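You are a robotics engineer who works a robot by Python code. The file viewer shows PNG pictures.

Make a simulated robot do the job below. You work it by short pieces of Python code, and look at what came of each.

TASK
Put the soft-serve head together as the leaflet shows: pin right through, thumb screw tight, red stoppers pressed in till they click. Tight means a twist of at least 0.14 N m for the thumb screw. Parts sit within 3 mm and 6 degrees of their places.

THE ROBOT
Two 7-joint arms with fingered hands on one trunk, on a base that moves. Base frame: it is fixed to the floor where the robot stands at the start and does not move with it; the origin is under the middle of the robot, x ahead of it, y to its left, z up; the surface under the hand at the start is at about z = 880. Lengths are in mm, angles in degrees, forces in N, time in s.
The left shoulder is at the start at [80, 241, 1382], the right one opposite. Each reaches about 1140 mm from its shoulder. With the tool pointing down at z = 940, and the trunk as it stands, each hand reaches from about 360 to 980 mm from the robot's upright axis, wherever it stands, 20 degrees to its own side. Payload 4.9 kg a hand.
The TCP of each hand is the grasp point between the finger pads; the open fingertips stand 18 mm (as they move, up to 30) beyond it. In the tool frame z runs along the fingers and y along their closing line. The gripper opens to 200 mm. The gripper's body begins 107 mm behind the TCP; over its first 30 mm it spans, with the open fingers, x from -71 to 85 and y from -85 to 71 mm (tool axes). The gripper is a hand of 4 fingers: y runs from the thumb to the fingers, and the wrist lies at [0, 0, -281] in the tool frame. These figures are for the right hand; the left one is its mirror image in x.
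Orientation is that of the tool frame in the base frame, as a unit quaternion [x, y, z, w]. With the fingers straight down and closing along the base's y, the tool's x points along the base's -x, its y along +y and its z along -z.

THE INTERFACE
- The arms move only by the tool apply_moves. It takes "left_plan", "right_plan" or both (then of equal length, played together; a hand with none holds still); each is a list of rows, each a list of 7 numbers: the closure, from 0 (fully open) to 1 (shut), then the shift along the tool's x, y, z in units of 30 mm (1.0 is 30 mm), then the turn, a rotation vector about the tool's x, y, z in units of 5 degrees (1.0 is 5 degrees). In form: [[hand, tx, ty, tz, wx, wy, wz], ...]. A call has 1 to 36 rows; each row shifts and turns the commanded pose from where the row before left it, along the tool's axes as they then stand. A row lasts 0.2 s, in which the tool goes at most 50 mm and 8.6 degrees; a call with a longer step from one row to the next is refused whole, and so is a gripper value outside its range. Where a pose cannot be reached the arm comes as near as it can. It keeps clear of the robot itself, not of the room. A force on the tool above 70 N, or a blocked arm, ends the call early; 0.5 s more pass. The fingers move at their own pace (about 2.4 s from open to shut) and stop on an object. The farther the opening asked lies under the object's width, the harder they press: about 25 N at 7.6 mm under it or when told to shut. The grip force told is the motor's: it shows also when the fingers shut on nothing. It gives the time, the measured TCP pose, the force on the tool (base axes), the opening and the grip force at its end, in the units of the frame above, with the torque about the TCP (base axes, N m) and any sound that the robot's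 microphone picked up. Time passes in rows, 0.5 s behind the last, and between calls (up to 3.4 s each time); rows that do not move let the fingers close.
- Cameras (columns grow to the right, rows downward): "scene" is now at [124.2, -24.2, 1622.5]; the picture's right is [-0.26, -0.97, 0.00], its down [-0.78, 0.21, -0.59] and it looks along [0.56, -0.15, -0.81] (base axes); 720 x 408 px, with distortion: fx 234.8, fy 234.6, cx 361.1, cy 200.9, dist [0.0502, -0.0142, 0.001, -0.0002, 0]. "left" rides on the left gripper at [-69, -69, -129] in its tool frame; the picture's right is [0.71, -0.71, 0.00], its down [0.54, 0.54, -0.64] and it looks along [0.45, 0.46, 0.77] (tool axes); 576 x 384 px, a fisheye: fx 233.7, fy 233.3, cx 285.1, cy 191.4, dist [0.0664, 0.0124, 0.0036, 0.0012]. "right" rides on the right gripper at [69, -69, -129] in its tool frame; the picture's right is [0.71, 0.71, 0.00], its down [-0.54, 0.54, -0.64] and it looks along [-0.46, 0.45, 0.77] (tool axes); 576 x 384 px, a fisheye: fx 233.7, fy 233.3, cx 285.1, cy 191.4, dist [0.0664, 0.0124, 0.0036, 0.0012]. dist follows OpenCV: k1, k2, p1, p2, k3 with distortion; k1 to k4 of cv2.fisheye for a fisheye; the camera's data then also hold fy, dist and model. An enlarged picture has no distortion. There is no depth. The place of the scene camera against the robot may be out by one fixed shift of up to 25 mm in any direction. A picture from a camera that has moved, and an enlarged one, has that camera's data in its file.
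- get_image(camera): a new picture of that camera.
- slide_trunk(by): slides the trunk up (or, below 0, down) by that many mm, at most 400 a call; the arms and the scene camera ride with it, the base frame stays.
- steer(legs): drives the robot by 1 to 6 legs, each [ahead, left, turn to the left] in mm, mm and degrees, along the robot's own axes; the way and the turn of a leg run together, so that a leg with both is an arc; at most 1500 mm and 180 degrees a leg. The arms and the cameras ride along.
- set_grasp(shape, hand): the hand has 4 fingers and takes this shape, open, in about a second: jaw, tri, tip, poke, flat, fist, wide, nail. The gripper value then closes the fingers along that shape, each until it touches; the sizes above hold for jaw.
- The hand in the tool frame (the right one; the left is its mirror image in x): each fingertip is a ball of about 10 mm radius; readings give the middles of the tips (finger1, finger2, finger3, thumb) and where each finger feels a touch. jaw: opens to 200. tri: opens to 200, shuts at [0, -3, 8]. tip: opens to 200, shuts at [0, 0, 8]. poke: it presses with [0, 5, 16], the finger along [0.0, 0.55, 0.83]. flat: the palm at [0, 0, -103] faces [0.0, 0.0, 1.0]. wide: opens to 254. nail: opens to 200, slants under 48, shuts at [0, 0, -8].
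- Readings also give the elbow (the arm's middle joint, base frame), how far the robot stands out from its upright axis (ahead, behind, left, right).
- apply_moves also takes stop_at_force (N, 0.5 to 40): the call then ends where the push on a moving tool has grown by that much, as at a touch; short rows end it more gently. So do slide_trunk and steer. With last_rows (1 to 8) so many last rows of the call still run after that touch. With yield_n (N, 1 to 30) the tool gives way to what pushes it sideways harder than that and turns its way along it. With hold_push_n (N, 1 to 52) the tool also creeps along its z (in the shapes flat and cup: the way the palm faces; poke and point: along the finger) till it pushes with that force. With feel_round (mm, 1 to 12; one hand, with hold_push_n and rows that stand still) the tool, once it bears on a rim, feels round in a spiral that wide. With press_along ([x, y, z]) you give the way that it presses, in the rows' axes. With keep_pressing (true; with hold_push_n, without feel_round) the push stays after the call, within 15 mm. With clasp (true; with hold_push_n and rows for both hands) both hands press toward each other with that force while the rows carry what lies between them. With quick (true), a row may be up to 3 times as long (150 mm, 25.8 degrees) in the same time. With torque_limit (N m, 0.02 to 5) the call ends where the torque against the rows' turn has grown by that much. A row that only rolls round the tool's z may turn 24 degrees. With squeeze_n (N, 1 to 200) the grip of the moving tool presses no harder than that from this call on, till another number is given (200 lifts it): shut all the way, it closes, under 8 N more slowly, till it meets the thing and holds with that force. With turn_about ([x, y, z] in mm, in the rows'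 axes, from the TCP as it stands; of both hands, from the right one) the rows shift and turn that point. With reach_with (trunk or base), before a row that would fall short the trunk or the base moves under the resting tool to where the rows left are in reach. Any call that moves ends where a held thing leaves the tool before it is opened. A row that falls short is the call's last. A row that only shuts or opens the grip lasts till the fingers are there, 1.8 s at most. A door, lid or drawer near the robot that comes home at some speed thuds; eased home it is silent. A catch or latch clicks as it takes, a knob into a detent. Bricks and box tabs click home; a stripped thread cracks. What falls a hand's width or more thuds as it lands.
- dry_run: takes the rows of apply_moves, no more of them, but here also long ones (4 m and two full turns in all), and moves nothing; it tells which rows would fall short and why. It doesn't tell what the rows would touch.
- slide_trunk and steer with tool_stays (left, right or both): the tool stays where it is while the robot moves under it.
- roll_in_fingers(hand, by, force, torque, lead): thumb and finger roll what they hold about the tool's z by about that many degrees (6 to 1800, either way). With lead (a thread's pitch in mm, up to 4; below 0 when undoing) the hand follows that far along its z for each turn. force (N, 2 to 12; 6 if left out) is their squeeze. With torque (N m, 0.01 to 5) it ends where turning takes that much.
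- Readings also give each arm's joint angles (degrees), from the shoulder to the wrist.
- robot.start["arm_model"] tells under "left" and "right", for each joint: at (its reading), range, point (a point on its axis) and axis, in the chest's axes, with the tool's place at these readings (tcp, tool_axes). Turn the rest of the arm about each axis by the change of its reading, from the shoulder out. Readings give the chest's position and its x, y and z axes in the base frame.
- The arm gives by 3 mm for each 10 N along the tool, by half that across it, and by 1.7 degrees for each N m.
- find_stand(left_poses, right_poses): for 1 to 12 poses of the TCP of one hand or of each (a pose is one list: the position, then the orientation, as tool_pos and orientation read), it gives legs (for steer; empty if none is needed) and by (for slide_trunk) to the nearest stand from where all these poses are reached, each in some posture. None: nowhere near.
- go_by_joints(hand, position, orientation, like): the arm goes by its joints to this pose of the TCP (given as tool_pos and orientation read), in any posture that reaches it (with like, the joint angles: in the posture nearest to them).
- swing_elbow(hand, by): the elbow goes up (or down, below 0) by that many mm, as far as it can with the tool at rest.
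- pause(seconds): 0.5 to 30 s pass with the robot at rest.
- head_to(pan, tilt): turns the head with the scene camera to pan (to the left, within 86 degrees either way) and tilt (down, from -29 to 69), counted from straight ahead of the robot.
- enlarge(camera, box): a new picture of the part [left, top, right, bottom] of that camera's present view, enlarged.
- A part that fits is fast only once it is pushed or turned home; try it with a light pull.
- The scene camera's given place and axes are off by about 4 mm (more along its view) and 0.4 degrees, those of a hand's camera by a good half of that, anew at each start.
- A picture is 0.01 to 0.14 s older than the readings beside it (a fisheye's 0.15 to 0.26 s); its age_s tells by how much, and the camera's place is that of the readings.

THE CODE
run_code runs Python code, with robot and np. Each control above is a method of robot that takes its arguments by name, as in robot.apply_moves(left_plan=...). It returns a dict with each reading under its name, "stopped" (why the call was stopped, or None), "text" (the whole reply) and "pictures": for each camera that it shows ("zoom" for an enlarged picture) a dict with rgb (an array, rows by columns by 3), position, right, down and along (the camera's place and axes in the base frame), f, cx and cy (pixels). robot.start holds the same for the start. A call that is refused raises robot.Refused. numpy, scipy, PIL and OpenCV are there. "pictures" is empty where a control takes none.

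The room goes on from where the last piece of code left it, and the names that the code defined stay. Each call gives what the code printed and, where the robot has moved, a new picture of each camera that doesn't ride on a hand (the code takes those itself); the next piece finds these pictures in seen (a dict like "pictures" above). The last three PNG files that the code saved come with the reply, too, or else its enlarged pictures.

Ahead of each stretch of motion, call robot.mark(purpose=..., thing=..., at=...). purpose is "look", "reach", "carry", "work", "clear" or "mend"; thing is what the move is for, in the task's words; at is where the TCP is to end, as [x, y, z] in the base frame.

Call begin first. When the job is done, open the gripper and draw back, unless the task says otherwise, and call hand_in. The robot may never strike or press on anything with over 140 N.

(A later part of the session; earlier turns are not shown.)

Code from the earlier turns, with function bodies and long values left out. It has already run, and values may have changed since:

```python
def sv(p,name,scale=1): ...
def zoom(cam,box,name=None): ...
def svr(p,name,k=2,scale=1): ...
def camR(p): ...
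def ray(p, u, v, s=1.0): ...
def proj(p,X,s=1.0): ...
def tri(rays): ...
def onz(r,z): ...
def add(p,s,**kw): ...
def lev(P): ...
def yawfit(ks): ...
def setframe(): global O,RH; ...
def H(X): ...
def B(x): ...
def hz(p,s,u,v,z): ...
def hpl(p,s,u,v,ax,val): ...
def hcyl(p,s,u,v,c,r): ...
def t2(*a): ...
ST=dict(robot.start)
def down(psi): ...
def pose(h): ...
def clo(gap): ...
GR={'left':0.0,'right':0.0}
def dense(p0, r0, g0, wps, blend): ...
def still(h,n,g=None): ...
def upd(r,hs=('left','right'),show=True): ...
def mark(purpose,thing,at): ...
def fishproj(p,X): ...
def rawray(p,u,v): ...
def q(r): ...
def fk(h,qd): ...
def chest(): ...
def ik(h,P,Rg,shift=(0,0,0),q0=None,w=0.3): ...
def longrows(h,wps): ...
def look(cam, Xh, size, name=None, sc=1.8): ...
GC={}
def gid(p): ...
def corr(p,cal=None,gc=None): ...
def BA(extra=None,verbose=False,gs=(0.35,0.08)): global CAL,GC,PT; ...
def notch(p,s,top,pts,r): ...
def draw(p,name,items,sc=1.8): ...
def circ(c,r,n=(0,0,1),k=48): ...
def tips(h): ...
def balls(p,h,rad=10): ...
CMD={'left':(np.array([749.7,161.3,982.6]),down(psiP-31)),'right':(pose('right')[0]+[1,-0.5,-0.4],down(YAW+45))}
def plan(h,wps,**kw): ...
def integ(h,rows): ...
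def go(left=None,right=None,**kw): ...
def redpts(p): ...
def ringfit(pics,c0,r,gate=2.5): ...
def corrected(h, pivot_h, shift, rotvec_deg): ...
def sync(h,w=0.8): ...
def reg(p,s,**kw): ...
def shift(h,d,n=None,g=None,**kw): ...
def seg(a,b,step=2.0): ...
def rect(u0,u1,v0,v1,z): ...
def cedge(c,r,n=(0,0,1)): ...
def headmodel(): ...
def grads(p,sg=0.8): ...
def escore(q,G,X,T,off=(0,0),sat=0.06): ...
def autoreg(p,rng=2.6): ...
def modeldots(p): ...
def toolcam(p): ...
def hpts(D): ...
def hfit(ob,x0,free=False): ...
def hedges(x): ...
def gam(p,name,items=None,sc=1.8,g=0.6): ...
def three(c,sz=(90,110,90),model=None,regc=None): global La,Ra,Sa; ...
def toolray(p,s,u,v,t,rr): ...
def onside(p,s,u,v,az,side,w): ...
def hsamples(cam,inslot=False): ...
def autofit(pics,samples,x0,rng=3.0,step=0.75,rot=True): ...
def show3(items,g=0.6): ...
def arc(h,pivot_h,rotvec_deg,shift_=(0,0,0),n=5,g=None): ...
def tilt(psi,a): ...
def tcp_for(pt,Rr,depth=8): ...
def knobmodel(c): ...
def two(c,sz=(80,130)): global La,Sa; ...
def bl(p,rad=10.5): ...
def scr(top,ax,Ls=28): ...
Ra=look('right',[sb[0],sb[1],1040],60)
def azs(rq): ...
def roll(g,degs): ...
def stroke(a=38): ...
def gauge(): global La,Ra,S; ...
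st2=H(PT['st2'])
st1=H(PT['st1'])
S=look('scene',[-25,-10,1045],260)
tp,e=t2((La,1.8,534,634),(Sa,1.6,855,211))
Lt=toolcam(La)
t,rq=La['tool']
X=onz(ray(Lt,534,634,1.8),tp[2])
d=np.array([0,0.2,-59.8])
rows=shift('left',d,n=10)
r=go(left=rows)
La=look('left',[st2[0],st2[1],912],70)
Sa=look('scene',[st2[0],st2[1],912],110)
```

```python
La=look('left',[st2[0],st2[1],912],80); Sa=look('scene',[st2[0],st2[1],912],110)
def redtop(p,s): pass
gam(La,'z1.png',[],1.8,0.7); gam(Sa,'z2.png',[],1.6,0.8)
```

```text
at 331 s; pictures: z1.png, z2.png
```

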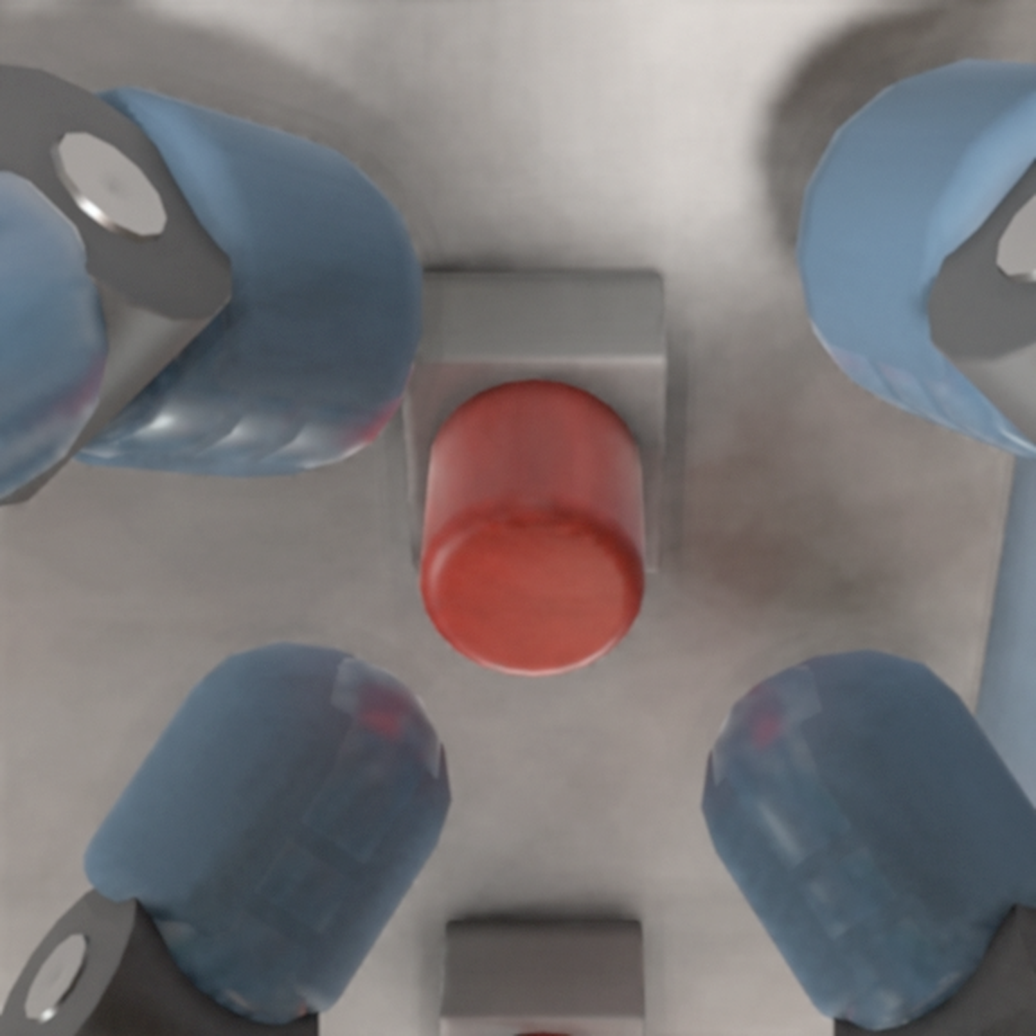

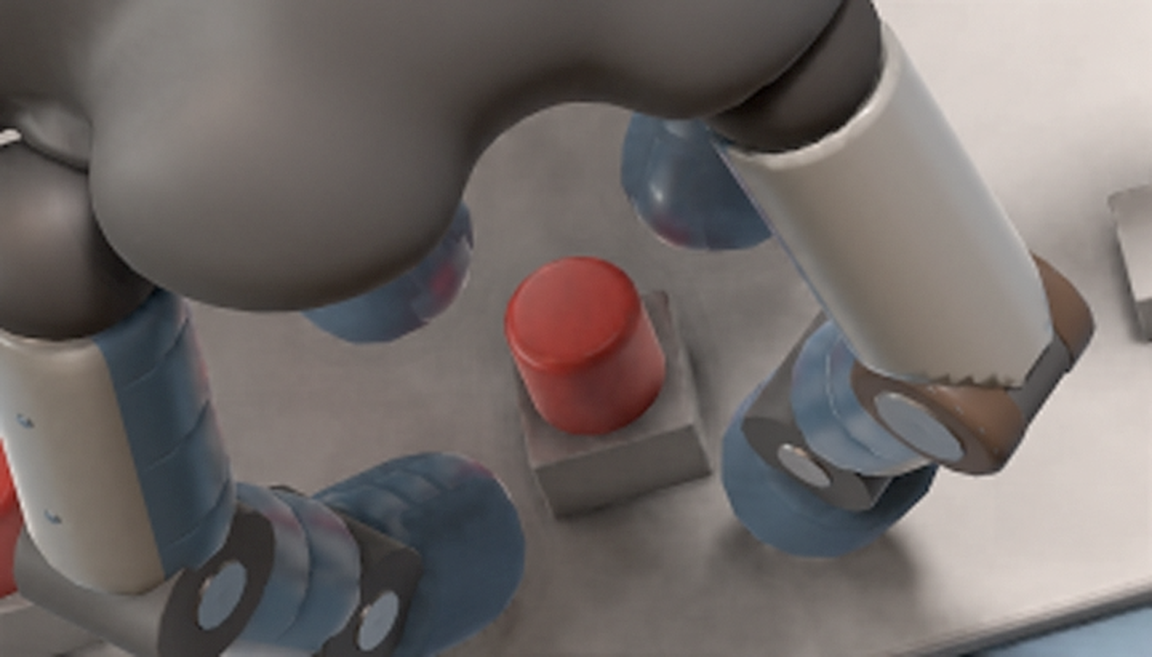

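```python
tp2,e=t2((La,1.8,532,592),(Sa,1.6,573,313)); print(tp2,e)
Lt=toolcam(La); t,rq=La['tool']; X=onz(ray(Lt,532,592,1.8),919.1); print(H(X)-H(t)-[0.67,1.73,0], tp2-H(t))
```

```text
[-85.55 329.84 919.85] [0.41, 0.41]
[ 2.94  1.51 -4.2 ] [ 2.77 -1.34 -3.45]
at 331 s; pictures: none, as the robot has not moved
```

```python
d=np.array([3.1,-0.2,-1.2])
mark('reach','red stopper',pose('left')[0]+RH@d)
rows=shift('left',d,n=2,g=clo(30))+[[clo(g),0,0,0,0,0,0] for g in (22,14,6,6)]
r=go(left=rows); print(ST['left_fingertips'])
La=look('left',[st2[0],st2[1],912],70); Sa=look('scene',[st2[0],st2[1],912],110)
gam(La,'z1.png',[],1.8,0.7); gam(Sa,'z2.png',[],1.6,0.8)
```

```text
t 333.1 stopped: None
left H [-83.67 332.41 922.7 ] ypr [-42.71  -0.3   -0.13] F [1.2, 0.6, 0.1] T [-0.01, -0.03, -0.02] gap 16.5 grip 25.2
  | left_mean force: [-0.22, 0.08, 0.26]
  | left_touch: [[-8.6, 0.0, 6.0], [-0.3, 8.2, 7.4], [8.5, -0.8, 5.8], [0.8, -8.9, 7.5]]
  | right_mean force: [0.1, -0.04, 0.06]
  | left joints allow a turn about the tool's z of: [120.0, -240.0]
  cmd [-81.41 330.66 924.  ] read-cmd [-2.26  1.75 -1.3 ]
[[-15.0, 0.3, 5.6], [0.6, 15.2, 7.2], [15.4, -0.7, 6.5], [-0.4, -15.6, 7.1]]
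at 333 s; pictures: scene, z1.png, z2.png
```

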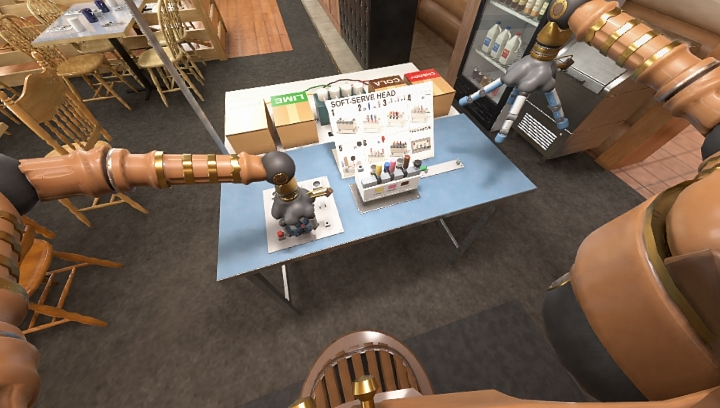

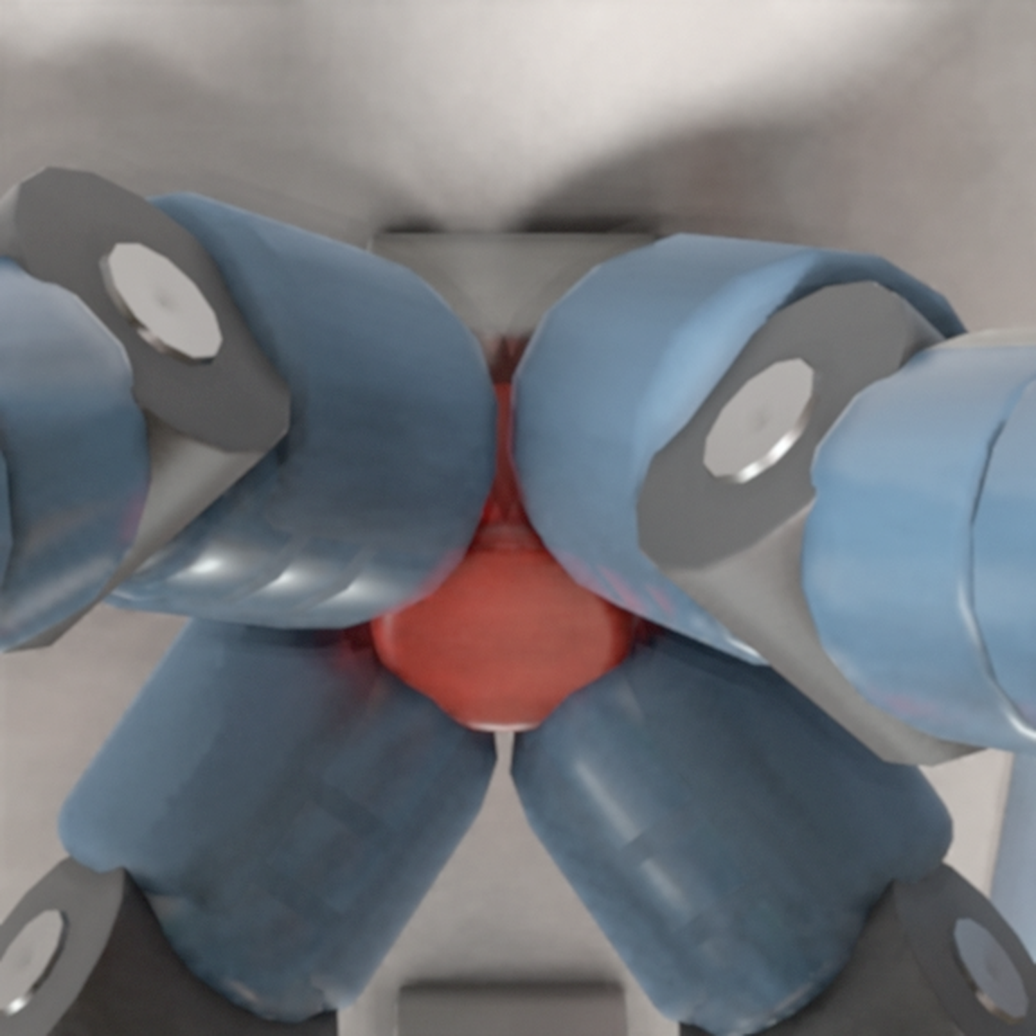

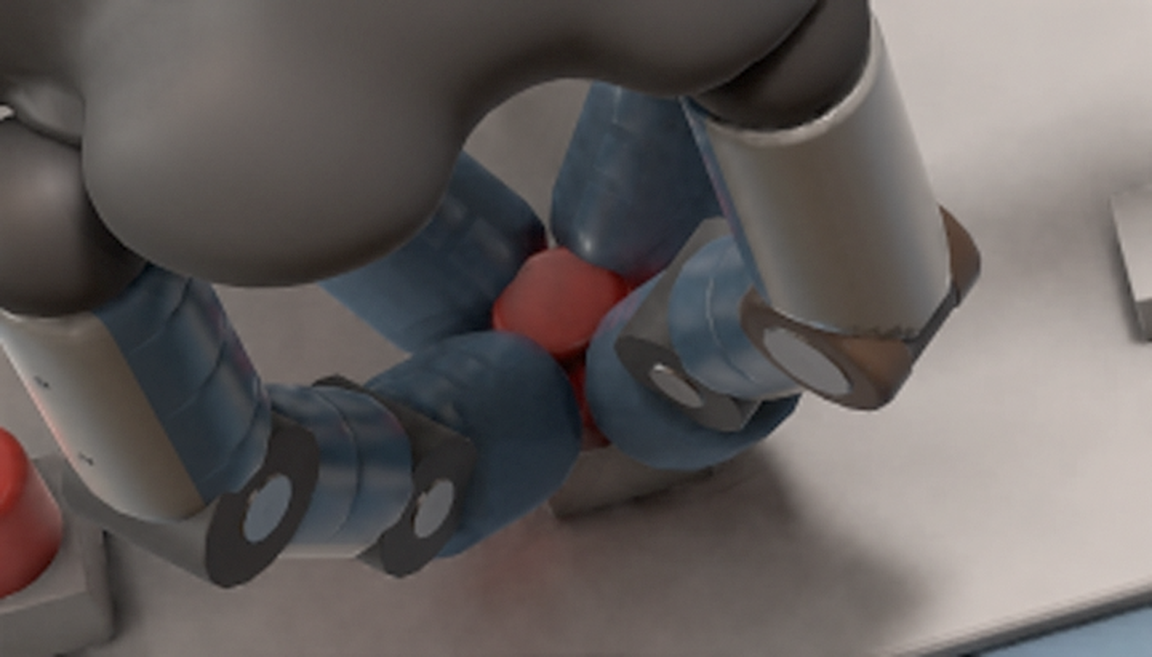

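```python
bR=H(PT['bR']); bL=H(PT['bL']); print(bR,bL)
c=H(CMD['left'][0]); E=B([bR[0],bR[1],1062])
ll=plan('left',[(B(c+[0,0,55]),None,None),(B([30,150,1092]),None,None),(B([bR[0]+2,bR[1]+12,1088]),None,None),(E,None,None)],blend=40)
d=robot.dry_run(left_plan=ll)['text']; print(len(ll),d[:60]); assert d.startswith('every row')
print([np.round(H(integ('left',ll[:i])[0])) for i in range(1,len(ll)+1)])
mark('carry','red stopper',E)
r=go(left=ll); print(ST['left_fingertips'])
three([bR[0],bR[1],1034],(90,130,100),regc=[10,-70,1015])
```

```text
[  32.96  -87.49 1017.36] [  32.95   88.27 1017.  ]
16 every row is in reach
left fingertips at the last pose, as n
[array([-81., 331., 932.]), array([-81., 330., 952.]), array([-75., 320., 979.]), array([ -58.,  292., 1003.]), array([ -38.,  261., 1023.]), array([ -19.,  229., 1042.]), array([   1.,  198., 1062.]), array([  19.,  165., 1081.]), array([  30.,  126., 1091.]), array([  31.,   84., 1091.]), array([  32.,   42., 1090.]), array([  33.,   -0., 1089.]), array([  34.,  -41., 1089.]), array([  34.,  -70., 1083.]), array([  34.,  -84., 1069.]), array([  33.,  -87., 1062.])]
t 337.4 stopped: None
left H [  33.39  -86.21 1063.  ] ypr [-42.71  -0.3   -0.13] F [1.2, 0.4, -0.5] T [-0.03, 0.03, 0.02] gap 16.5 grip 25.0
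  | left_touch: [[-9.2, 0.1, 5.3], [0.3, 9.2, 6.9], [8.9, -0.1, 6.1], [-0.9, -8.8, 6.8]]
  | left joints allow a turn about the tool's z of: [100.0, -240.0]
  cmd [  32.96  -87.49 1062.  ] read-cmd [0.42 1.28 1.  ]
[[-15.0, 0.3, 5.6], [0.6, 15.2, 7.2], [15.4, -0.7, 6.5], [-0.4, -15.6, 7.1]]
[array([0.25, 1.35]), array([-0.2,  0. ]), array([-1.55,  1.2 ])] [True, True, True]
at 337 s; pictures: scene, z1.png, z2.png, z3.png
```

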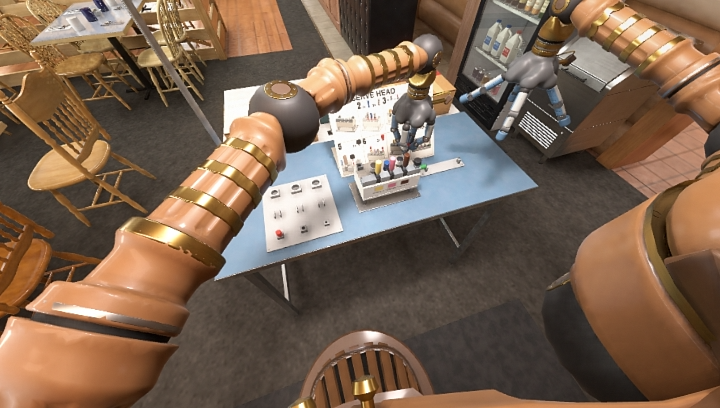

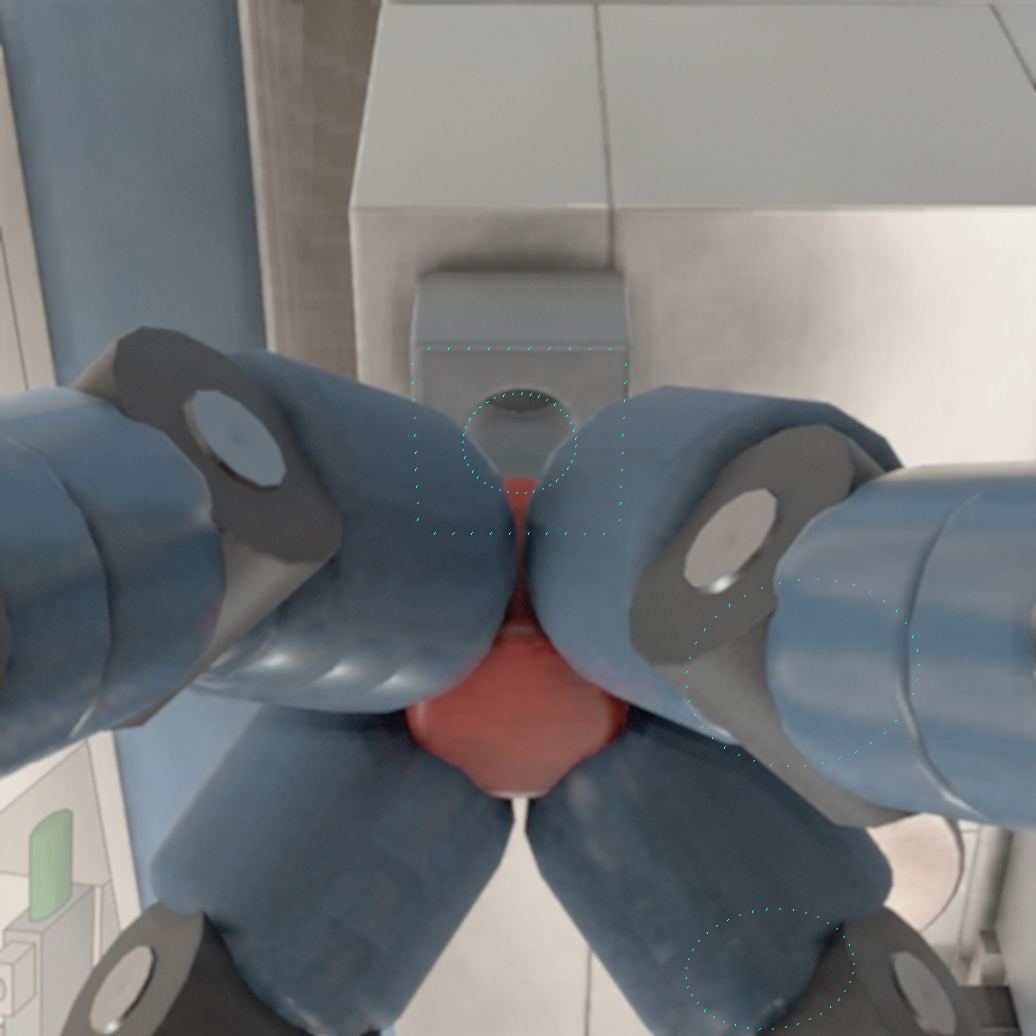

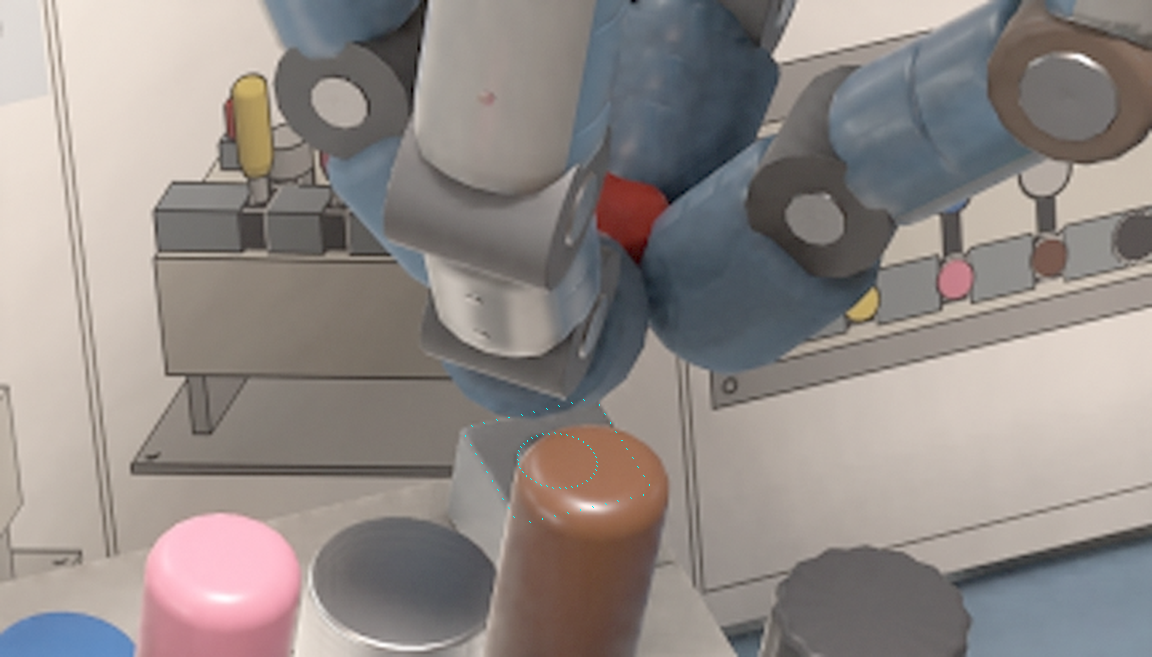

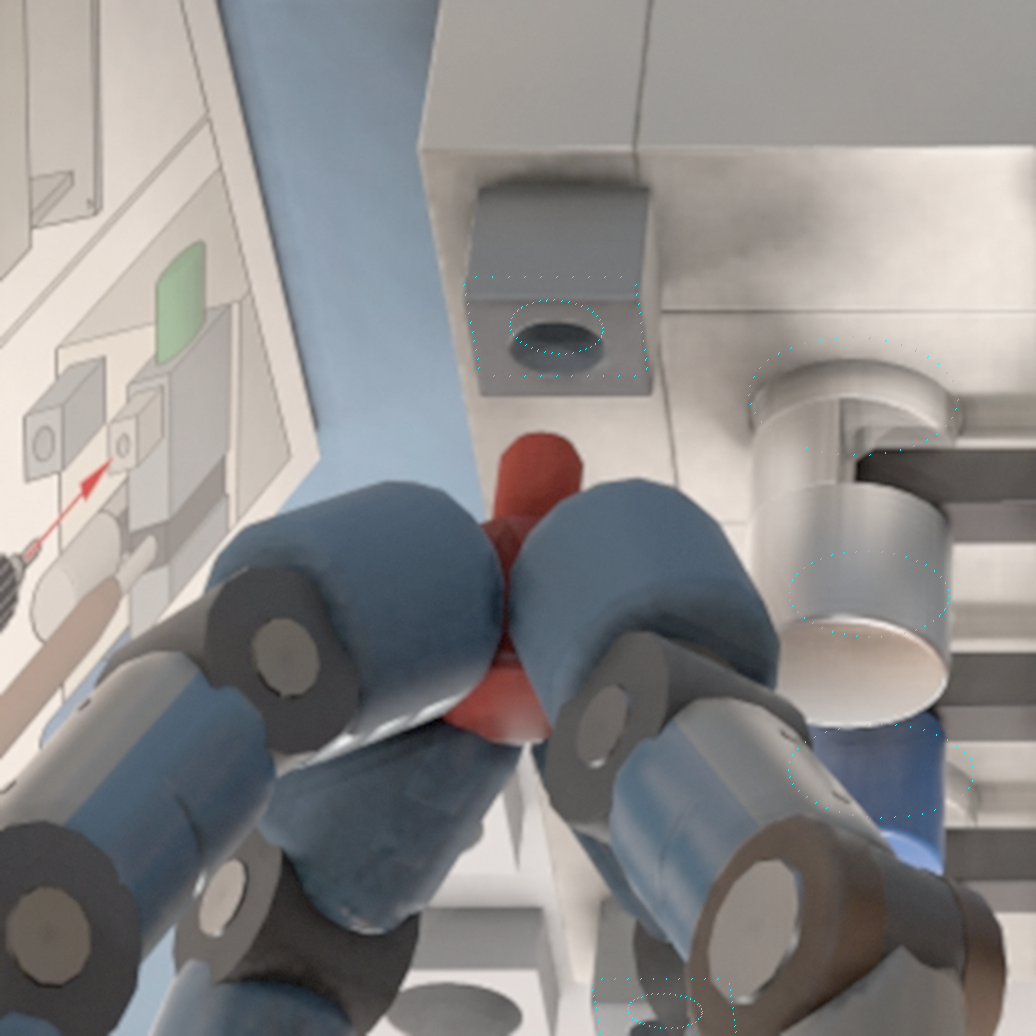

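```python
reg(Ra,1.8,bR=(557,347)); reg(La,1.8,bR=(519.5,440))
print(GC[gid(Ra)])
top,e=t2((La,1.8,517,712),(Ra,1.8,516,703)); print(top,e)
far,e=t2((La,1.8,520,797),(Ra,1.8,524,743)); print('far rim',far,e)
print('cap near bottom',t2((La,1.8,519,479),(Ra,1.8,520,517)))
print('tip',hpl(Ra,1.8,540,458,1,top[1]), 'hole',hz(Ra,1.8,557,347,bR[2]),hz(La,1.8,519.5,440,bR[2]))
def stp(top,ax=(0,0,1),Ls=28):
    ax=np.array(ax,float); ax/=np.linalg.norm(ax); a=RH@ax; T=B(top)
    return [(circ(T-a*0.8,8.8,a),'yellow'),(circ(T-a*16,8.8,a),'yellow'),(circ(T-a*Ls,4.8,a),'cyan')]
m=stp(top)
gam(La,'z1.png',m+modeldots(La),1.8,0.7); gam(Sa,'z2.png',m,1.6,0.7); gam(Ra,'z3.png',m+modeldots(Ra),1.8,0.7)
```

```text
reg right [ 0.7  -1.48  0.34 -0.23 -0.09  0.01] [0.3]
reg left [-0.18 -0.85 -0.12 -0.03  0.01  0.  ] [0.1]
[ 0.7  -1.48  0.34 -0.23 -0.09  0.01]
[  32.85  -88.63 1062.88] [0.37, 0.37]
far rim [  32.72  -79.76 1062.73] [0.24, 0.24]
cap near bottom (array([  32.8 , -101.24, 1048.06]), [0.26, 0.26])
tip [  33.18  -88.63 1032.9 ] hole [  32.98  -87.44 1017.36] [  32.96  -87.47 1017.36]
at 337 s; pictures: z1.png, z2.png, z3.png
```

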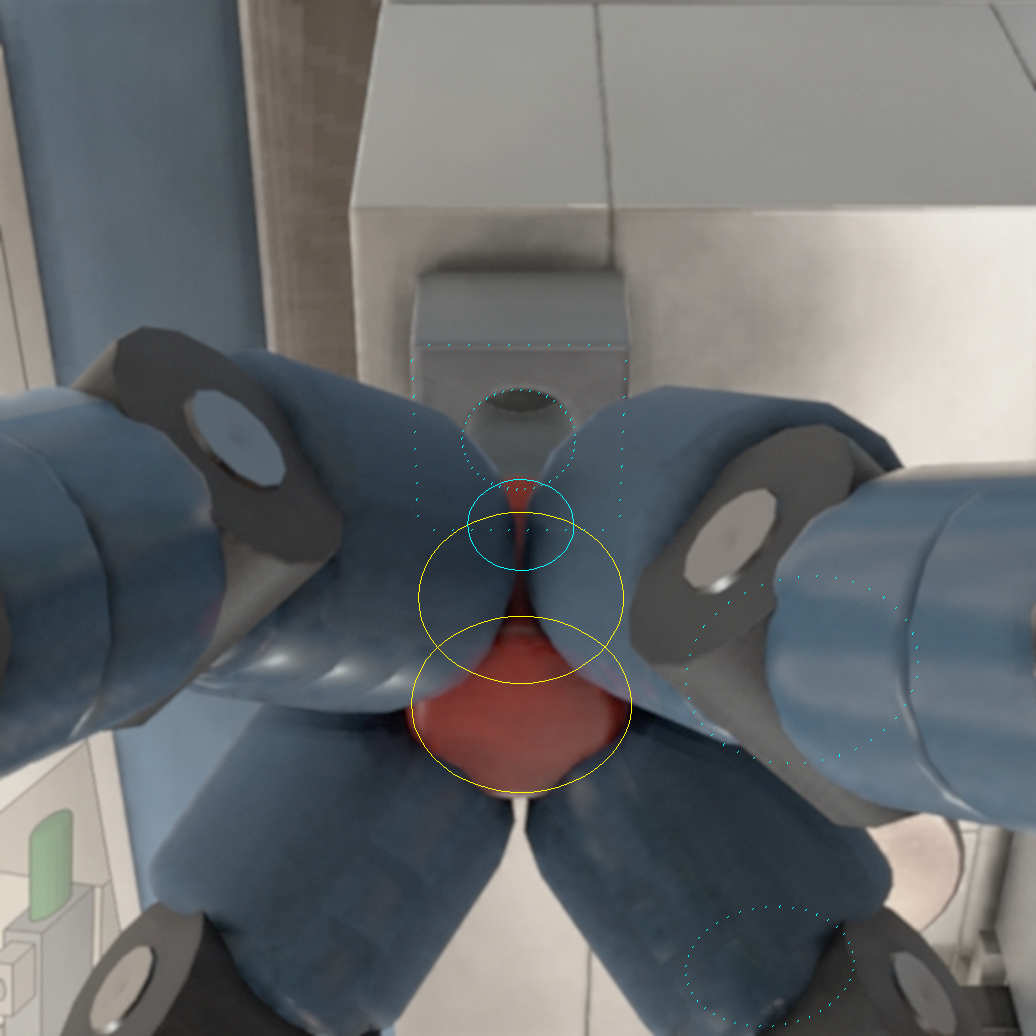

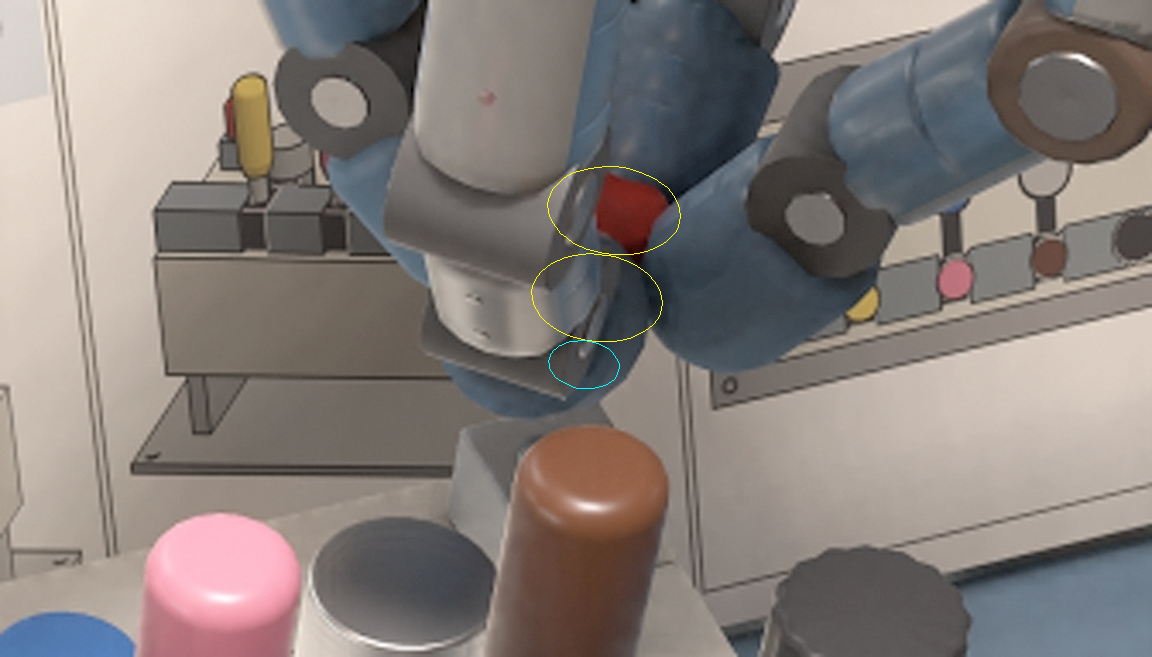

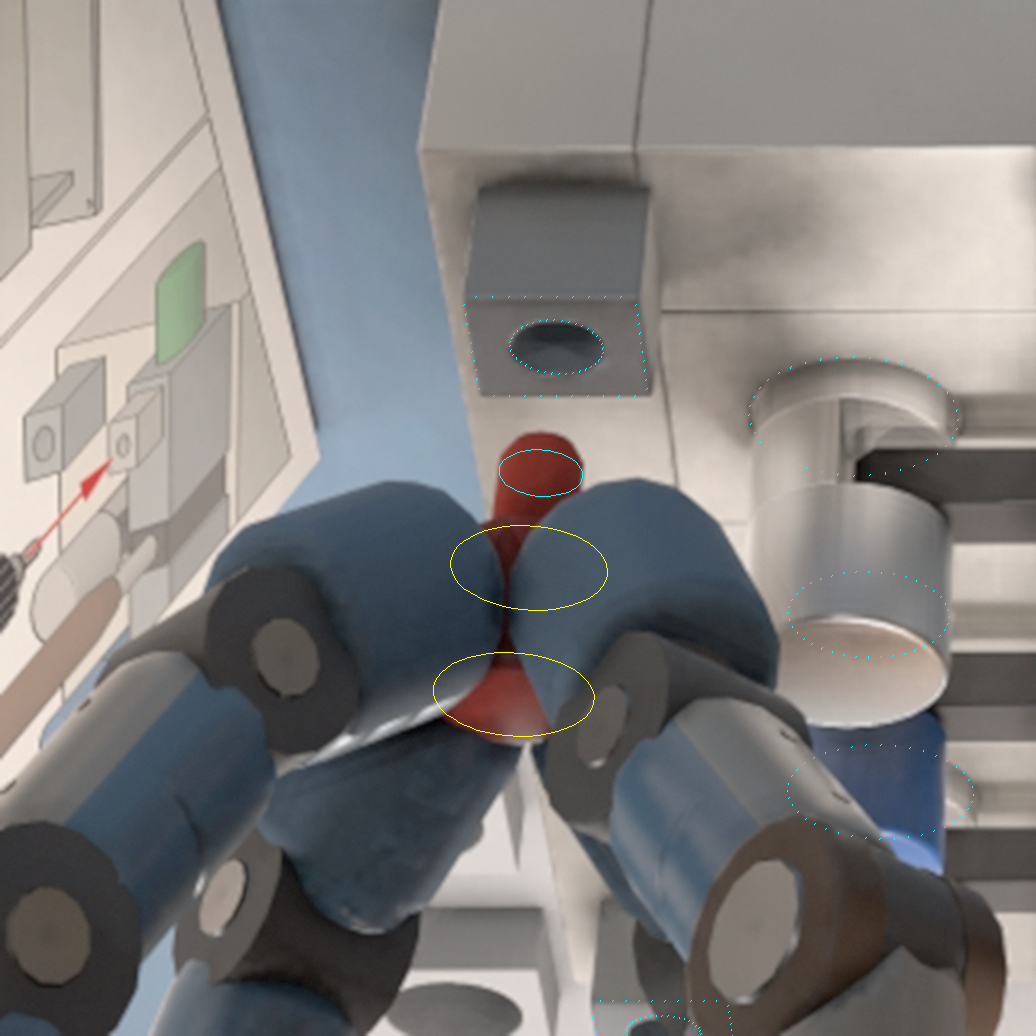

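```python
rows=shift('left',[0,0.8,-4],n=1)+[[GR['left'],0,0,d/30,0,0,0] for d in (4,4,2.5,2,2,2.5,2.5,2,2,1.5,1.5)]
mark('carry','red stopper',pose('left')[0]+RH@np.array([0,0.8,-29]))
r=go(left=rows,stop_at_force=5); print(ST['left_fingertips'])
def sview(bh,key):
    global La,Ra
    La=look('left',[bh[0],bh[1],1024],80); Ra=look('right',[bh[0],bh[1],1022],75)
    gam(La,'z1.png',[],1.8,0.7); gam(Ra,'z2.png',[],1.8,0.7)
sview(bR,'bR')
```

```text
t 340.4 stopped: stopped in row 12 (left hand): the force on the tool changed by as much as was asked; the commanded pose now lies on the row's line, as far along as the tool got
left H [  32.13  -87.56 1035.6 ] ypr [-42.71  -0.3   -0.13] F [3.0, 0.3, 0.9] T [0.03, 0.0, 0.01] gap 16.8 grip 25.0
  | left_touch: [[-9.1, -0.1, 6.6], [-0.2, 9.1, 7.6], [7.9, 0.3, 5.4], [-0.2, -8.6, 6.5]]
  | left joints allow a turn about the tool's z of: [100.0, -240.0]
  | heard: snap
  | stopped in row 12 (left hand): the force on the tool changed by as much as was asked; the commanded pose now lies on the row's line, as far along as the tool got
  resync; planned end [  32.96  -86.69 1031.5 ]
  cmd [  32.13  -87.56 1035.6 ] read-cmd [0. 0. 0.]
[[-15.0, 0.3, 5.6], [0.6, 15.2, 7.2], [15.4, -0.7, 6.5], [-0.4, -15.6, 7.1]]
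at 340 s; pictures: scene, z1.png, z2.png
```

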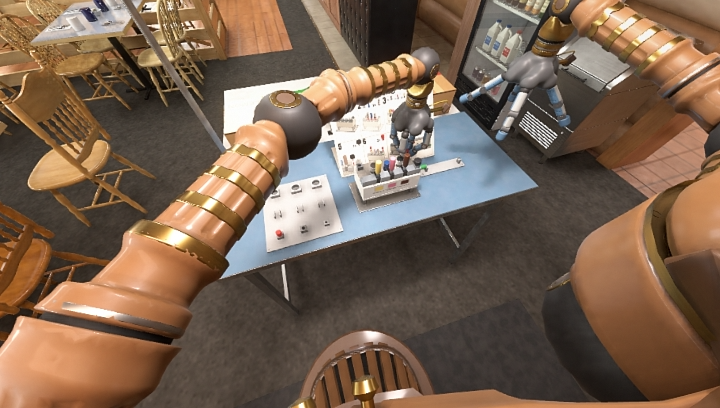

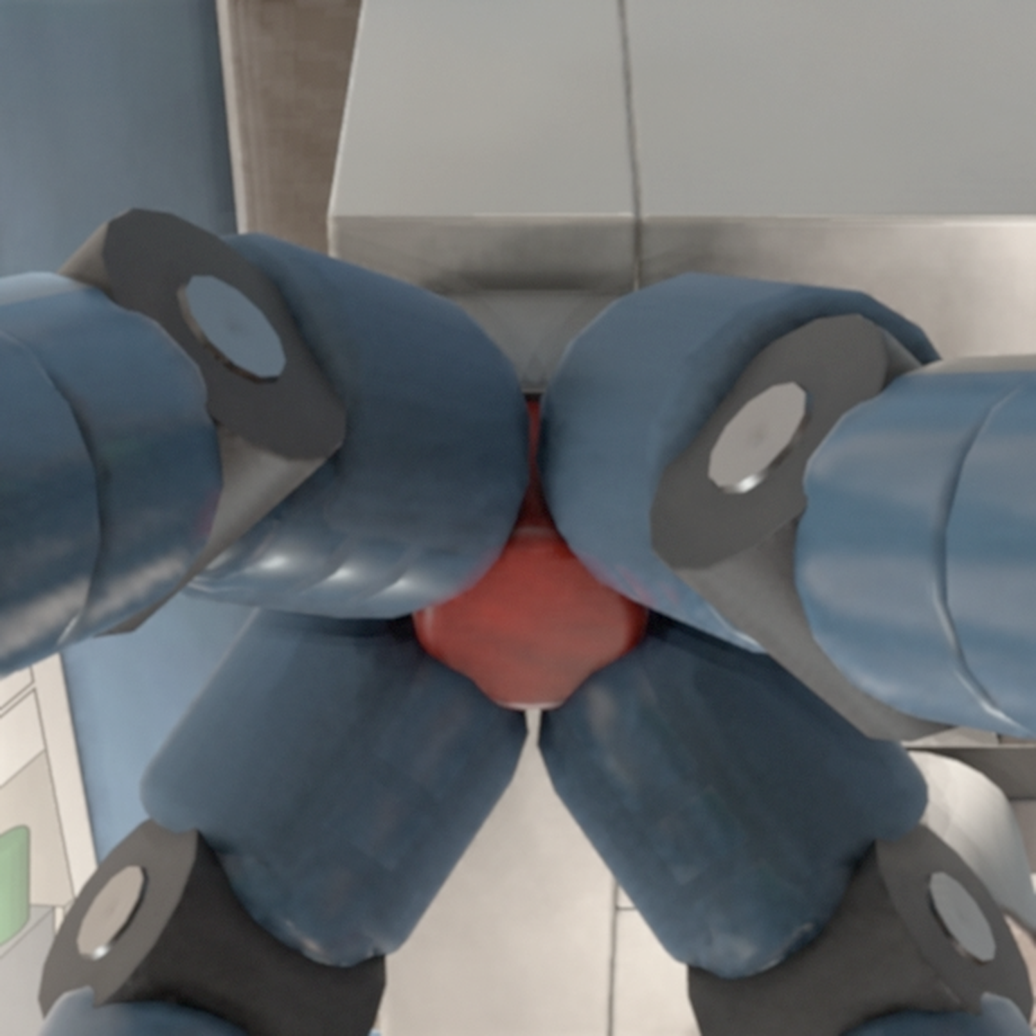

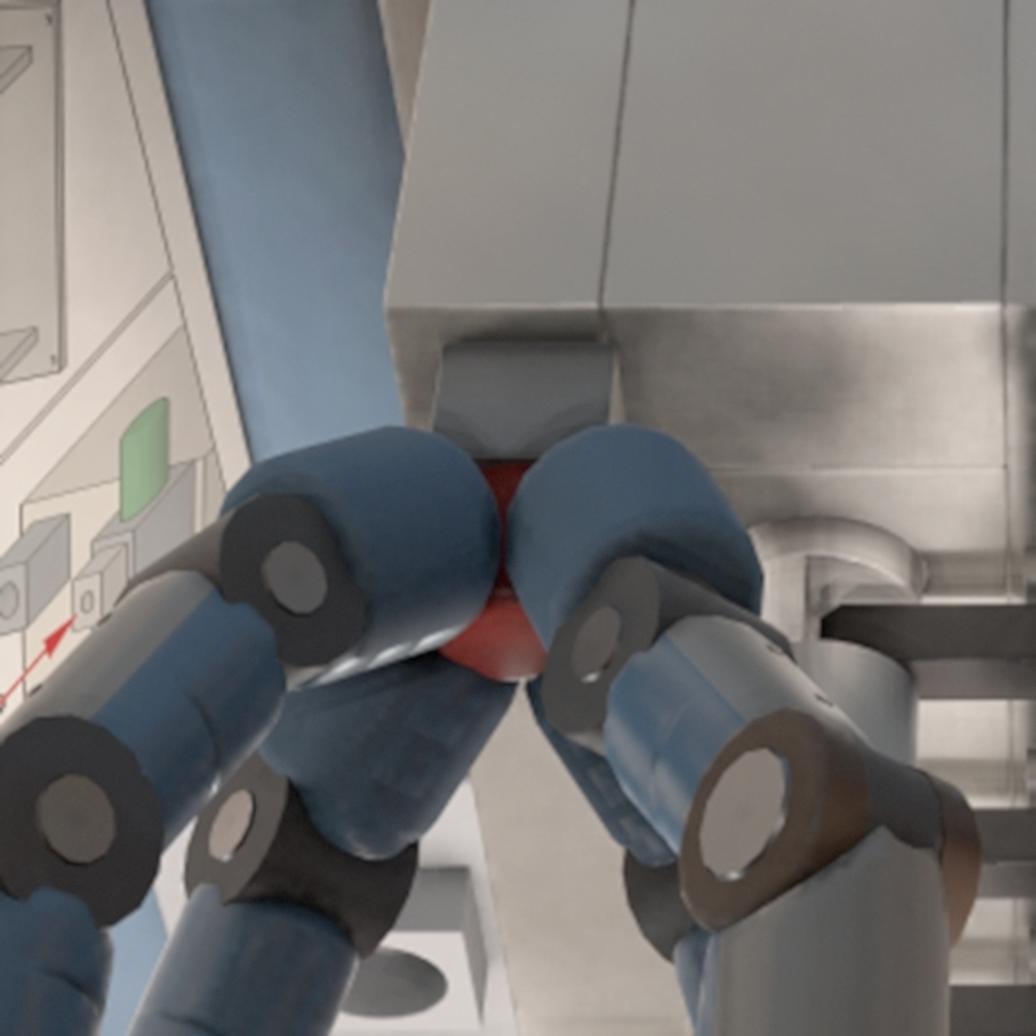

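```python
mark('work','red stopper',pose('left')[0])
g=GR['left']
r=go(left=[[g,0,0,1.2/30,0,0,0],[g,0,0,1.2/30,0,0,0]]+still('left',2))
r=go(left=[[g,0,0,-1.8/30,0,0,0],[g,0,0,-1.8/30,0,0,0]]+still('left',2))
sview(bR,'bR')
```

```text
t 341.2 stopped: None
left H [  32.13  -87.56 1035.5 ] ypr [-42.71  -0.3   -0.13] F [3.0, -1.9, 2.4] T [-0.01, -0.02, 0.02] gap 16.6 grip 25.0
  | left_mean force: [1.96, -2.54, 2.7]
  | left_touch: [[-9.0, 0.0, 5.3], [0.1, 9.4, 6.9], [8.2, 0.3, 5.9], [0.1, -9.5, 7.1]]
  | right_mean force: [0.01, -0.09, -0.49]
  | left joints allow a turn about the tool's z of: [100.0, -240.0]
  cmd [  32.13  -87.56 1033.2 ] read-cmd [0.  0.  2.3]
t 342.1 stopped: None
left H [  32.13  -87.56 1035.7 ] ypr [-42.71  -0.3   -0.13] F [2.7, -3.2, -3.5] T [-0.04, -0.02, -0.03] gap 16.6 grip 25.7
  | left_mean force: [2.76, -2.93, -3.43]
  | left_touch: [[-9.3, 0.5, 5.7], [-0.5, 8.7, 7.4], [7.4, 0.0, 6.6], [0.5, -8.9, 6.8]]
  | right_mean force: [0.22, 0.69, -0.4]
  | left joints allow a turn about the tool's z of: [100.0, -240.0]
  cmd [  32.13  -87.56 1036.8 ] read-cmd [ 0.   0.  -1.1]
at 342 s; pictures: scene, z1.png, z2.png
```

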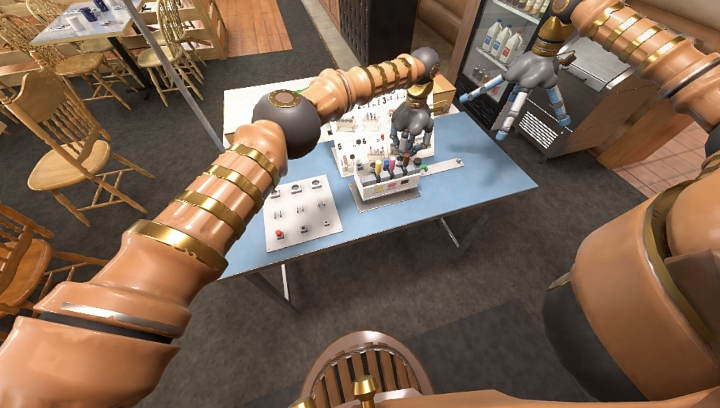

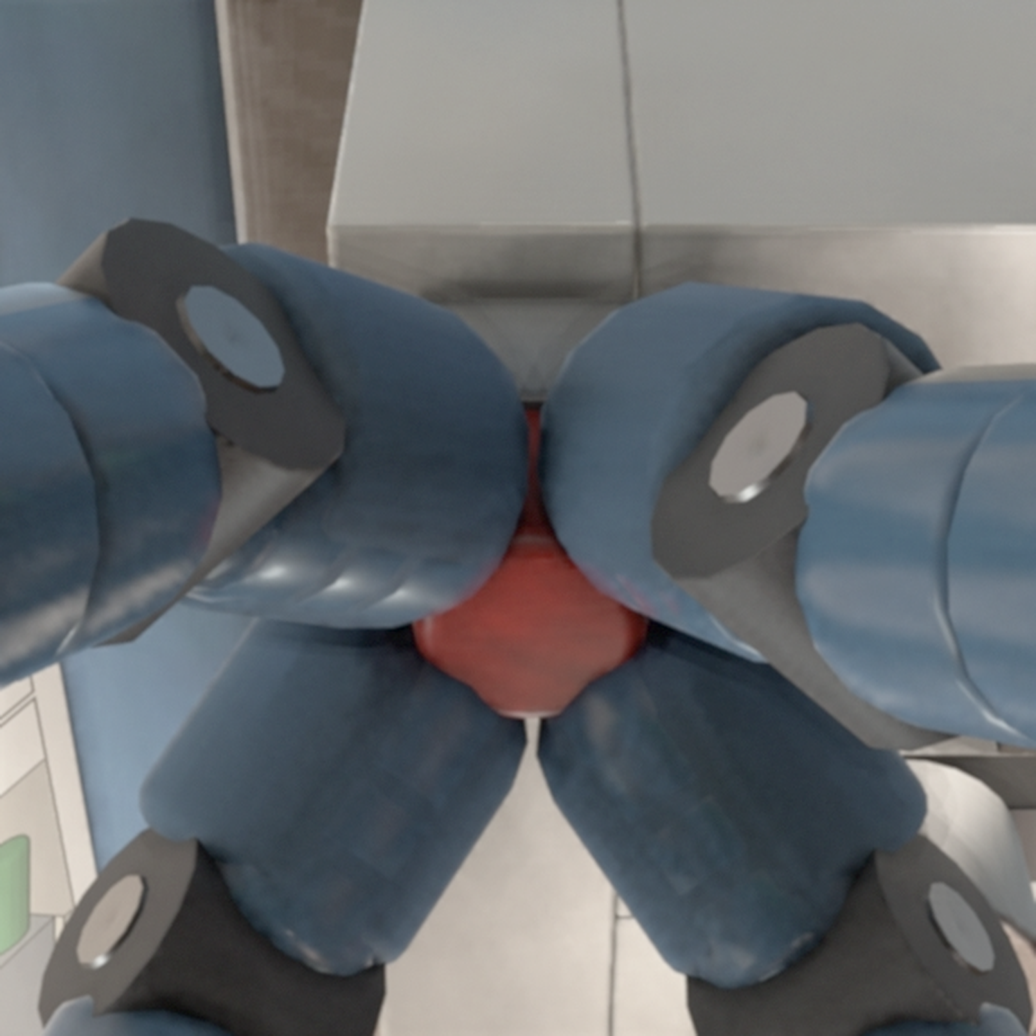

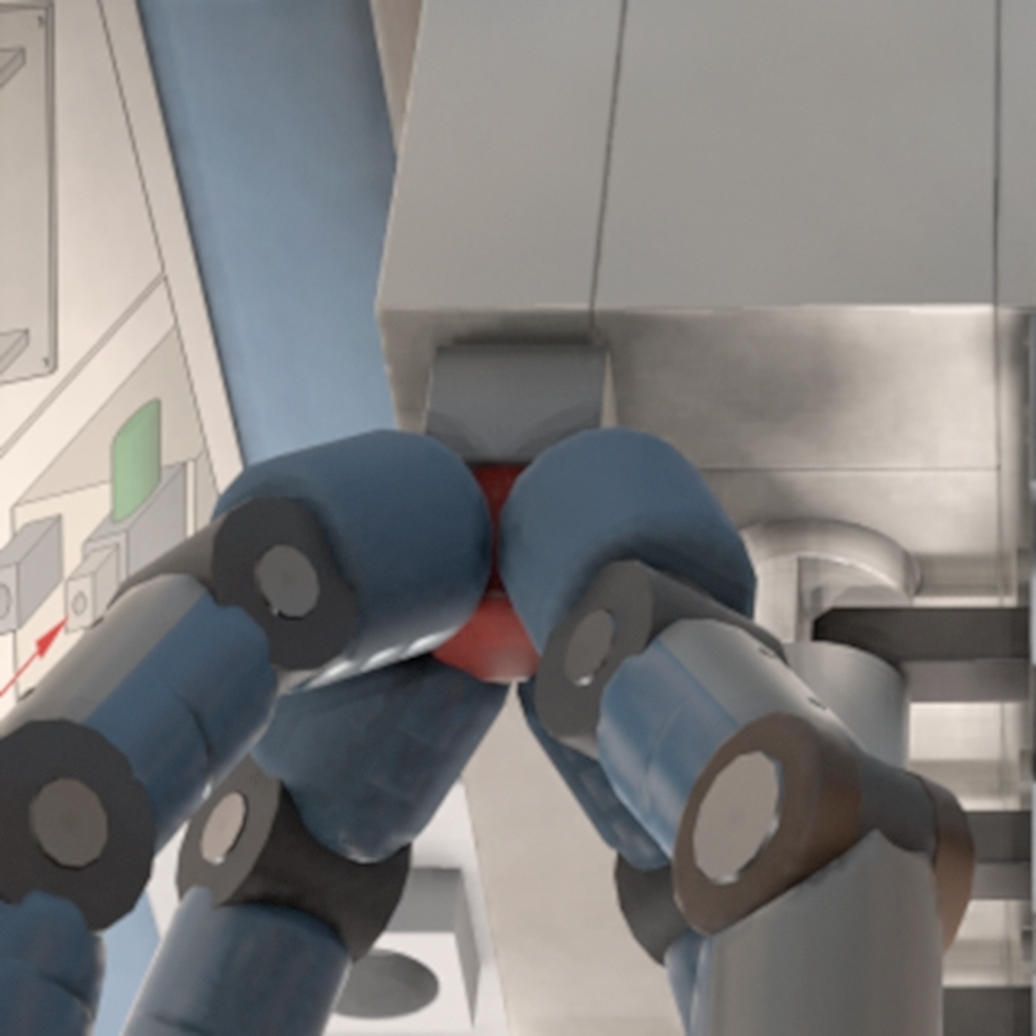

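```python
mark('clear','red stopper',pose('left')[0])
r=go(left=still('left',1,clo(20)))
c=H(CMD['left'][0]); E=B([-85.3,410.3,923.5])
ll=plan('left',[(B(c+[0,0,22]),None,clo(20)),(B([c[0]+3,c[1]+8,1088]),None,clo(32)),(B([36,130,1088]),None,clo(40)),(B([-84,405,985]),None,clo(40)),(E,None,clo(40))],blend=30)
d=robot.dry_run(left_plan=ll)['text']; print(len(ll),d[:60]); assert d.startswith('every row')
print([(*np.round(H(integ('left',ll[:i])[0])).astype(int).tolist(),round(200*(1-ll[i-1][0]))) for i in range(1,len(ll)+1)])
```

```text
t 343.2 stopped: None
left H [  31.85  -87.05 1036.1 ] ypr [-42.71  -0.3   -0.13] F [0.3, -1.0, 0.5] T [-0.02, -0.02, -0.01] gap 19.1 grip 0.1
  | left_mean force: [2.51, -2.31, 1.23]
  | left_touch: [[-8.7, -0.3, 7.0], [0.3, 8.0, 8.0], [8.0, 0.2, 5.5], [-0.1, -9.1, 7.2]]
  | right_mean force: [-0.18, -0.28, -0.27]
  | left joints allow a turn about the tool's z of: [100.0, -240.0]
  cmd [  32.13  -87.56 1036.8 ] read-cmd [-0.28  0.51 -0.7 ]
18 every row is in reach
left fingertips at the last pose, as n
[(32, -88, 1045, 20), (33, -85, 1065, 32), (35, -68, 1088, 40), (35, -27, 1088, 40), (36, 16, 1088, 40), (36, 59, 1088, 40), (36, 101, 1088, 40), (30, 143, 1082, 40), (14, 180, 1069, 40), (-2, 217, 1055, 40), (-18, 254, 1041, 40), (-34, 291, 1028, 40), (-51, 328, 1014, 40), (-67, 366, 1000, 40), (-81, 398, 981, 40), (-85, 408, 952, 40), (-85, 410, 932, 40), (-85, 410, 923, 40)]
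at 343 s; pictures: scene
```

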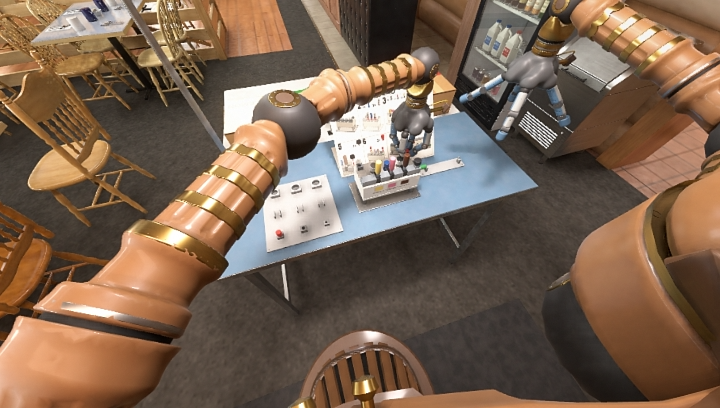

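```python
ll[0][0]=clo(22.5)
mark('reach','red stopper',E)
r=go(left=ll); print(ST['left_fingertips'])
La=look('left',[st1[0],st1[1],912],80); Sa=look('scene',[st1[0],st1[1],912],110)
gam(La,'z1.png',[],1.8,0.7); gam(Sa,'z2.png',[],1.6,0.8)
Ra=look('right',[bR[0]-20,bR[1],1025],110); gam(Ra,'z3.png',[],1.8,0.8)
```

```text
t 348.0 stopped: None
left H [-87.46 411.72 922.2 ] ypr [-42.71  -0.15  -0.07] F [0.6, 0.2, -0.2] T [-0.01, 0.03, 0.02] gap 38.9 grip 0.1
  | left joints allow a turn about the tool's z of: [120.0, -250.0]
  cmd [-85.3 410.3 923.5] read-cmd [-2.16  1.42 -1.3 ]
[[-29.2, -0.3, 7.5], [-0.3, 28.9, 8.0], [29.3, 0.7, 7.6], [-0.2, -29.2, 8.5]]
at 348 s; pictures: scene, z1.png, z2.png, z3.png
```

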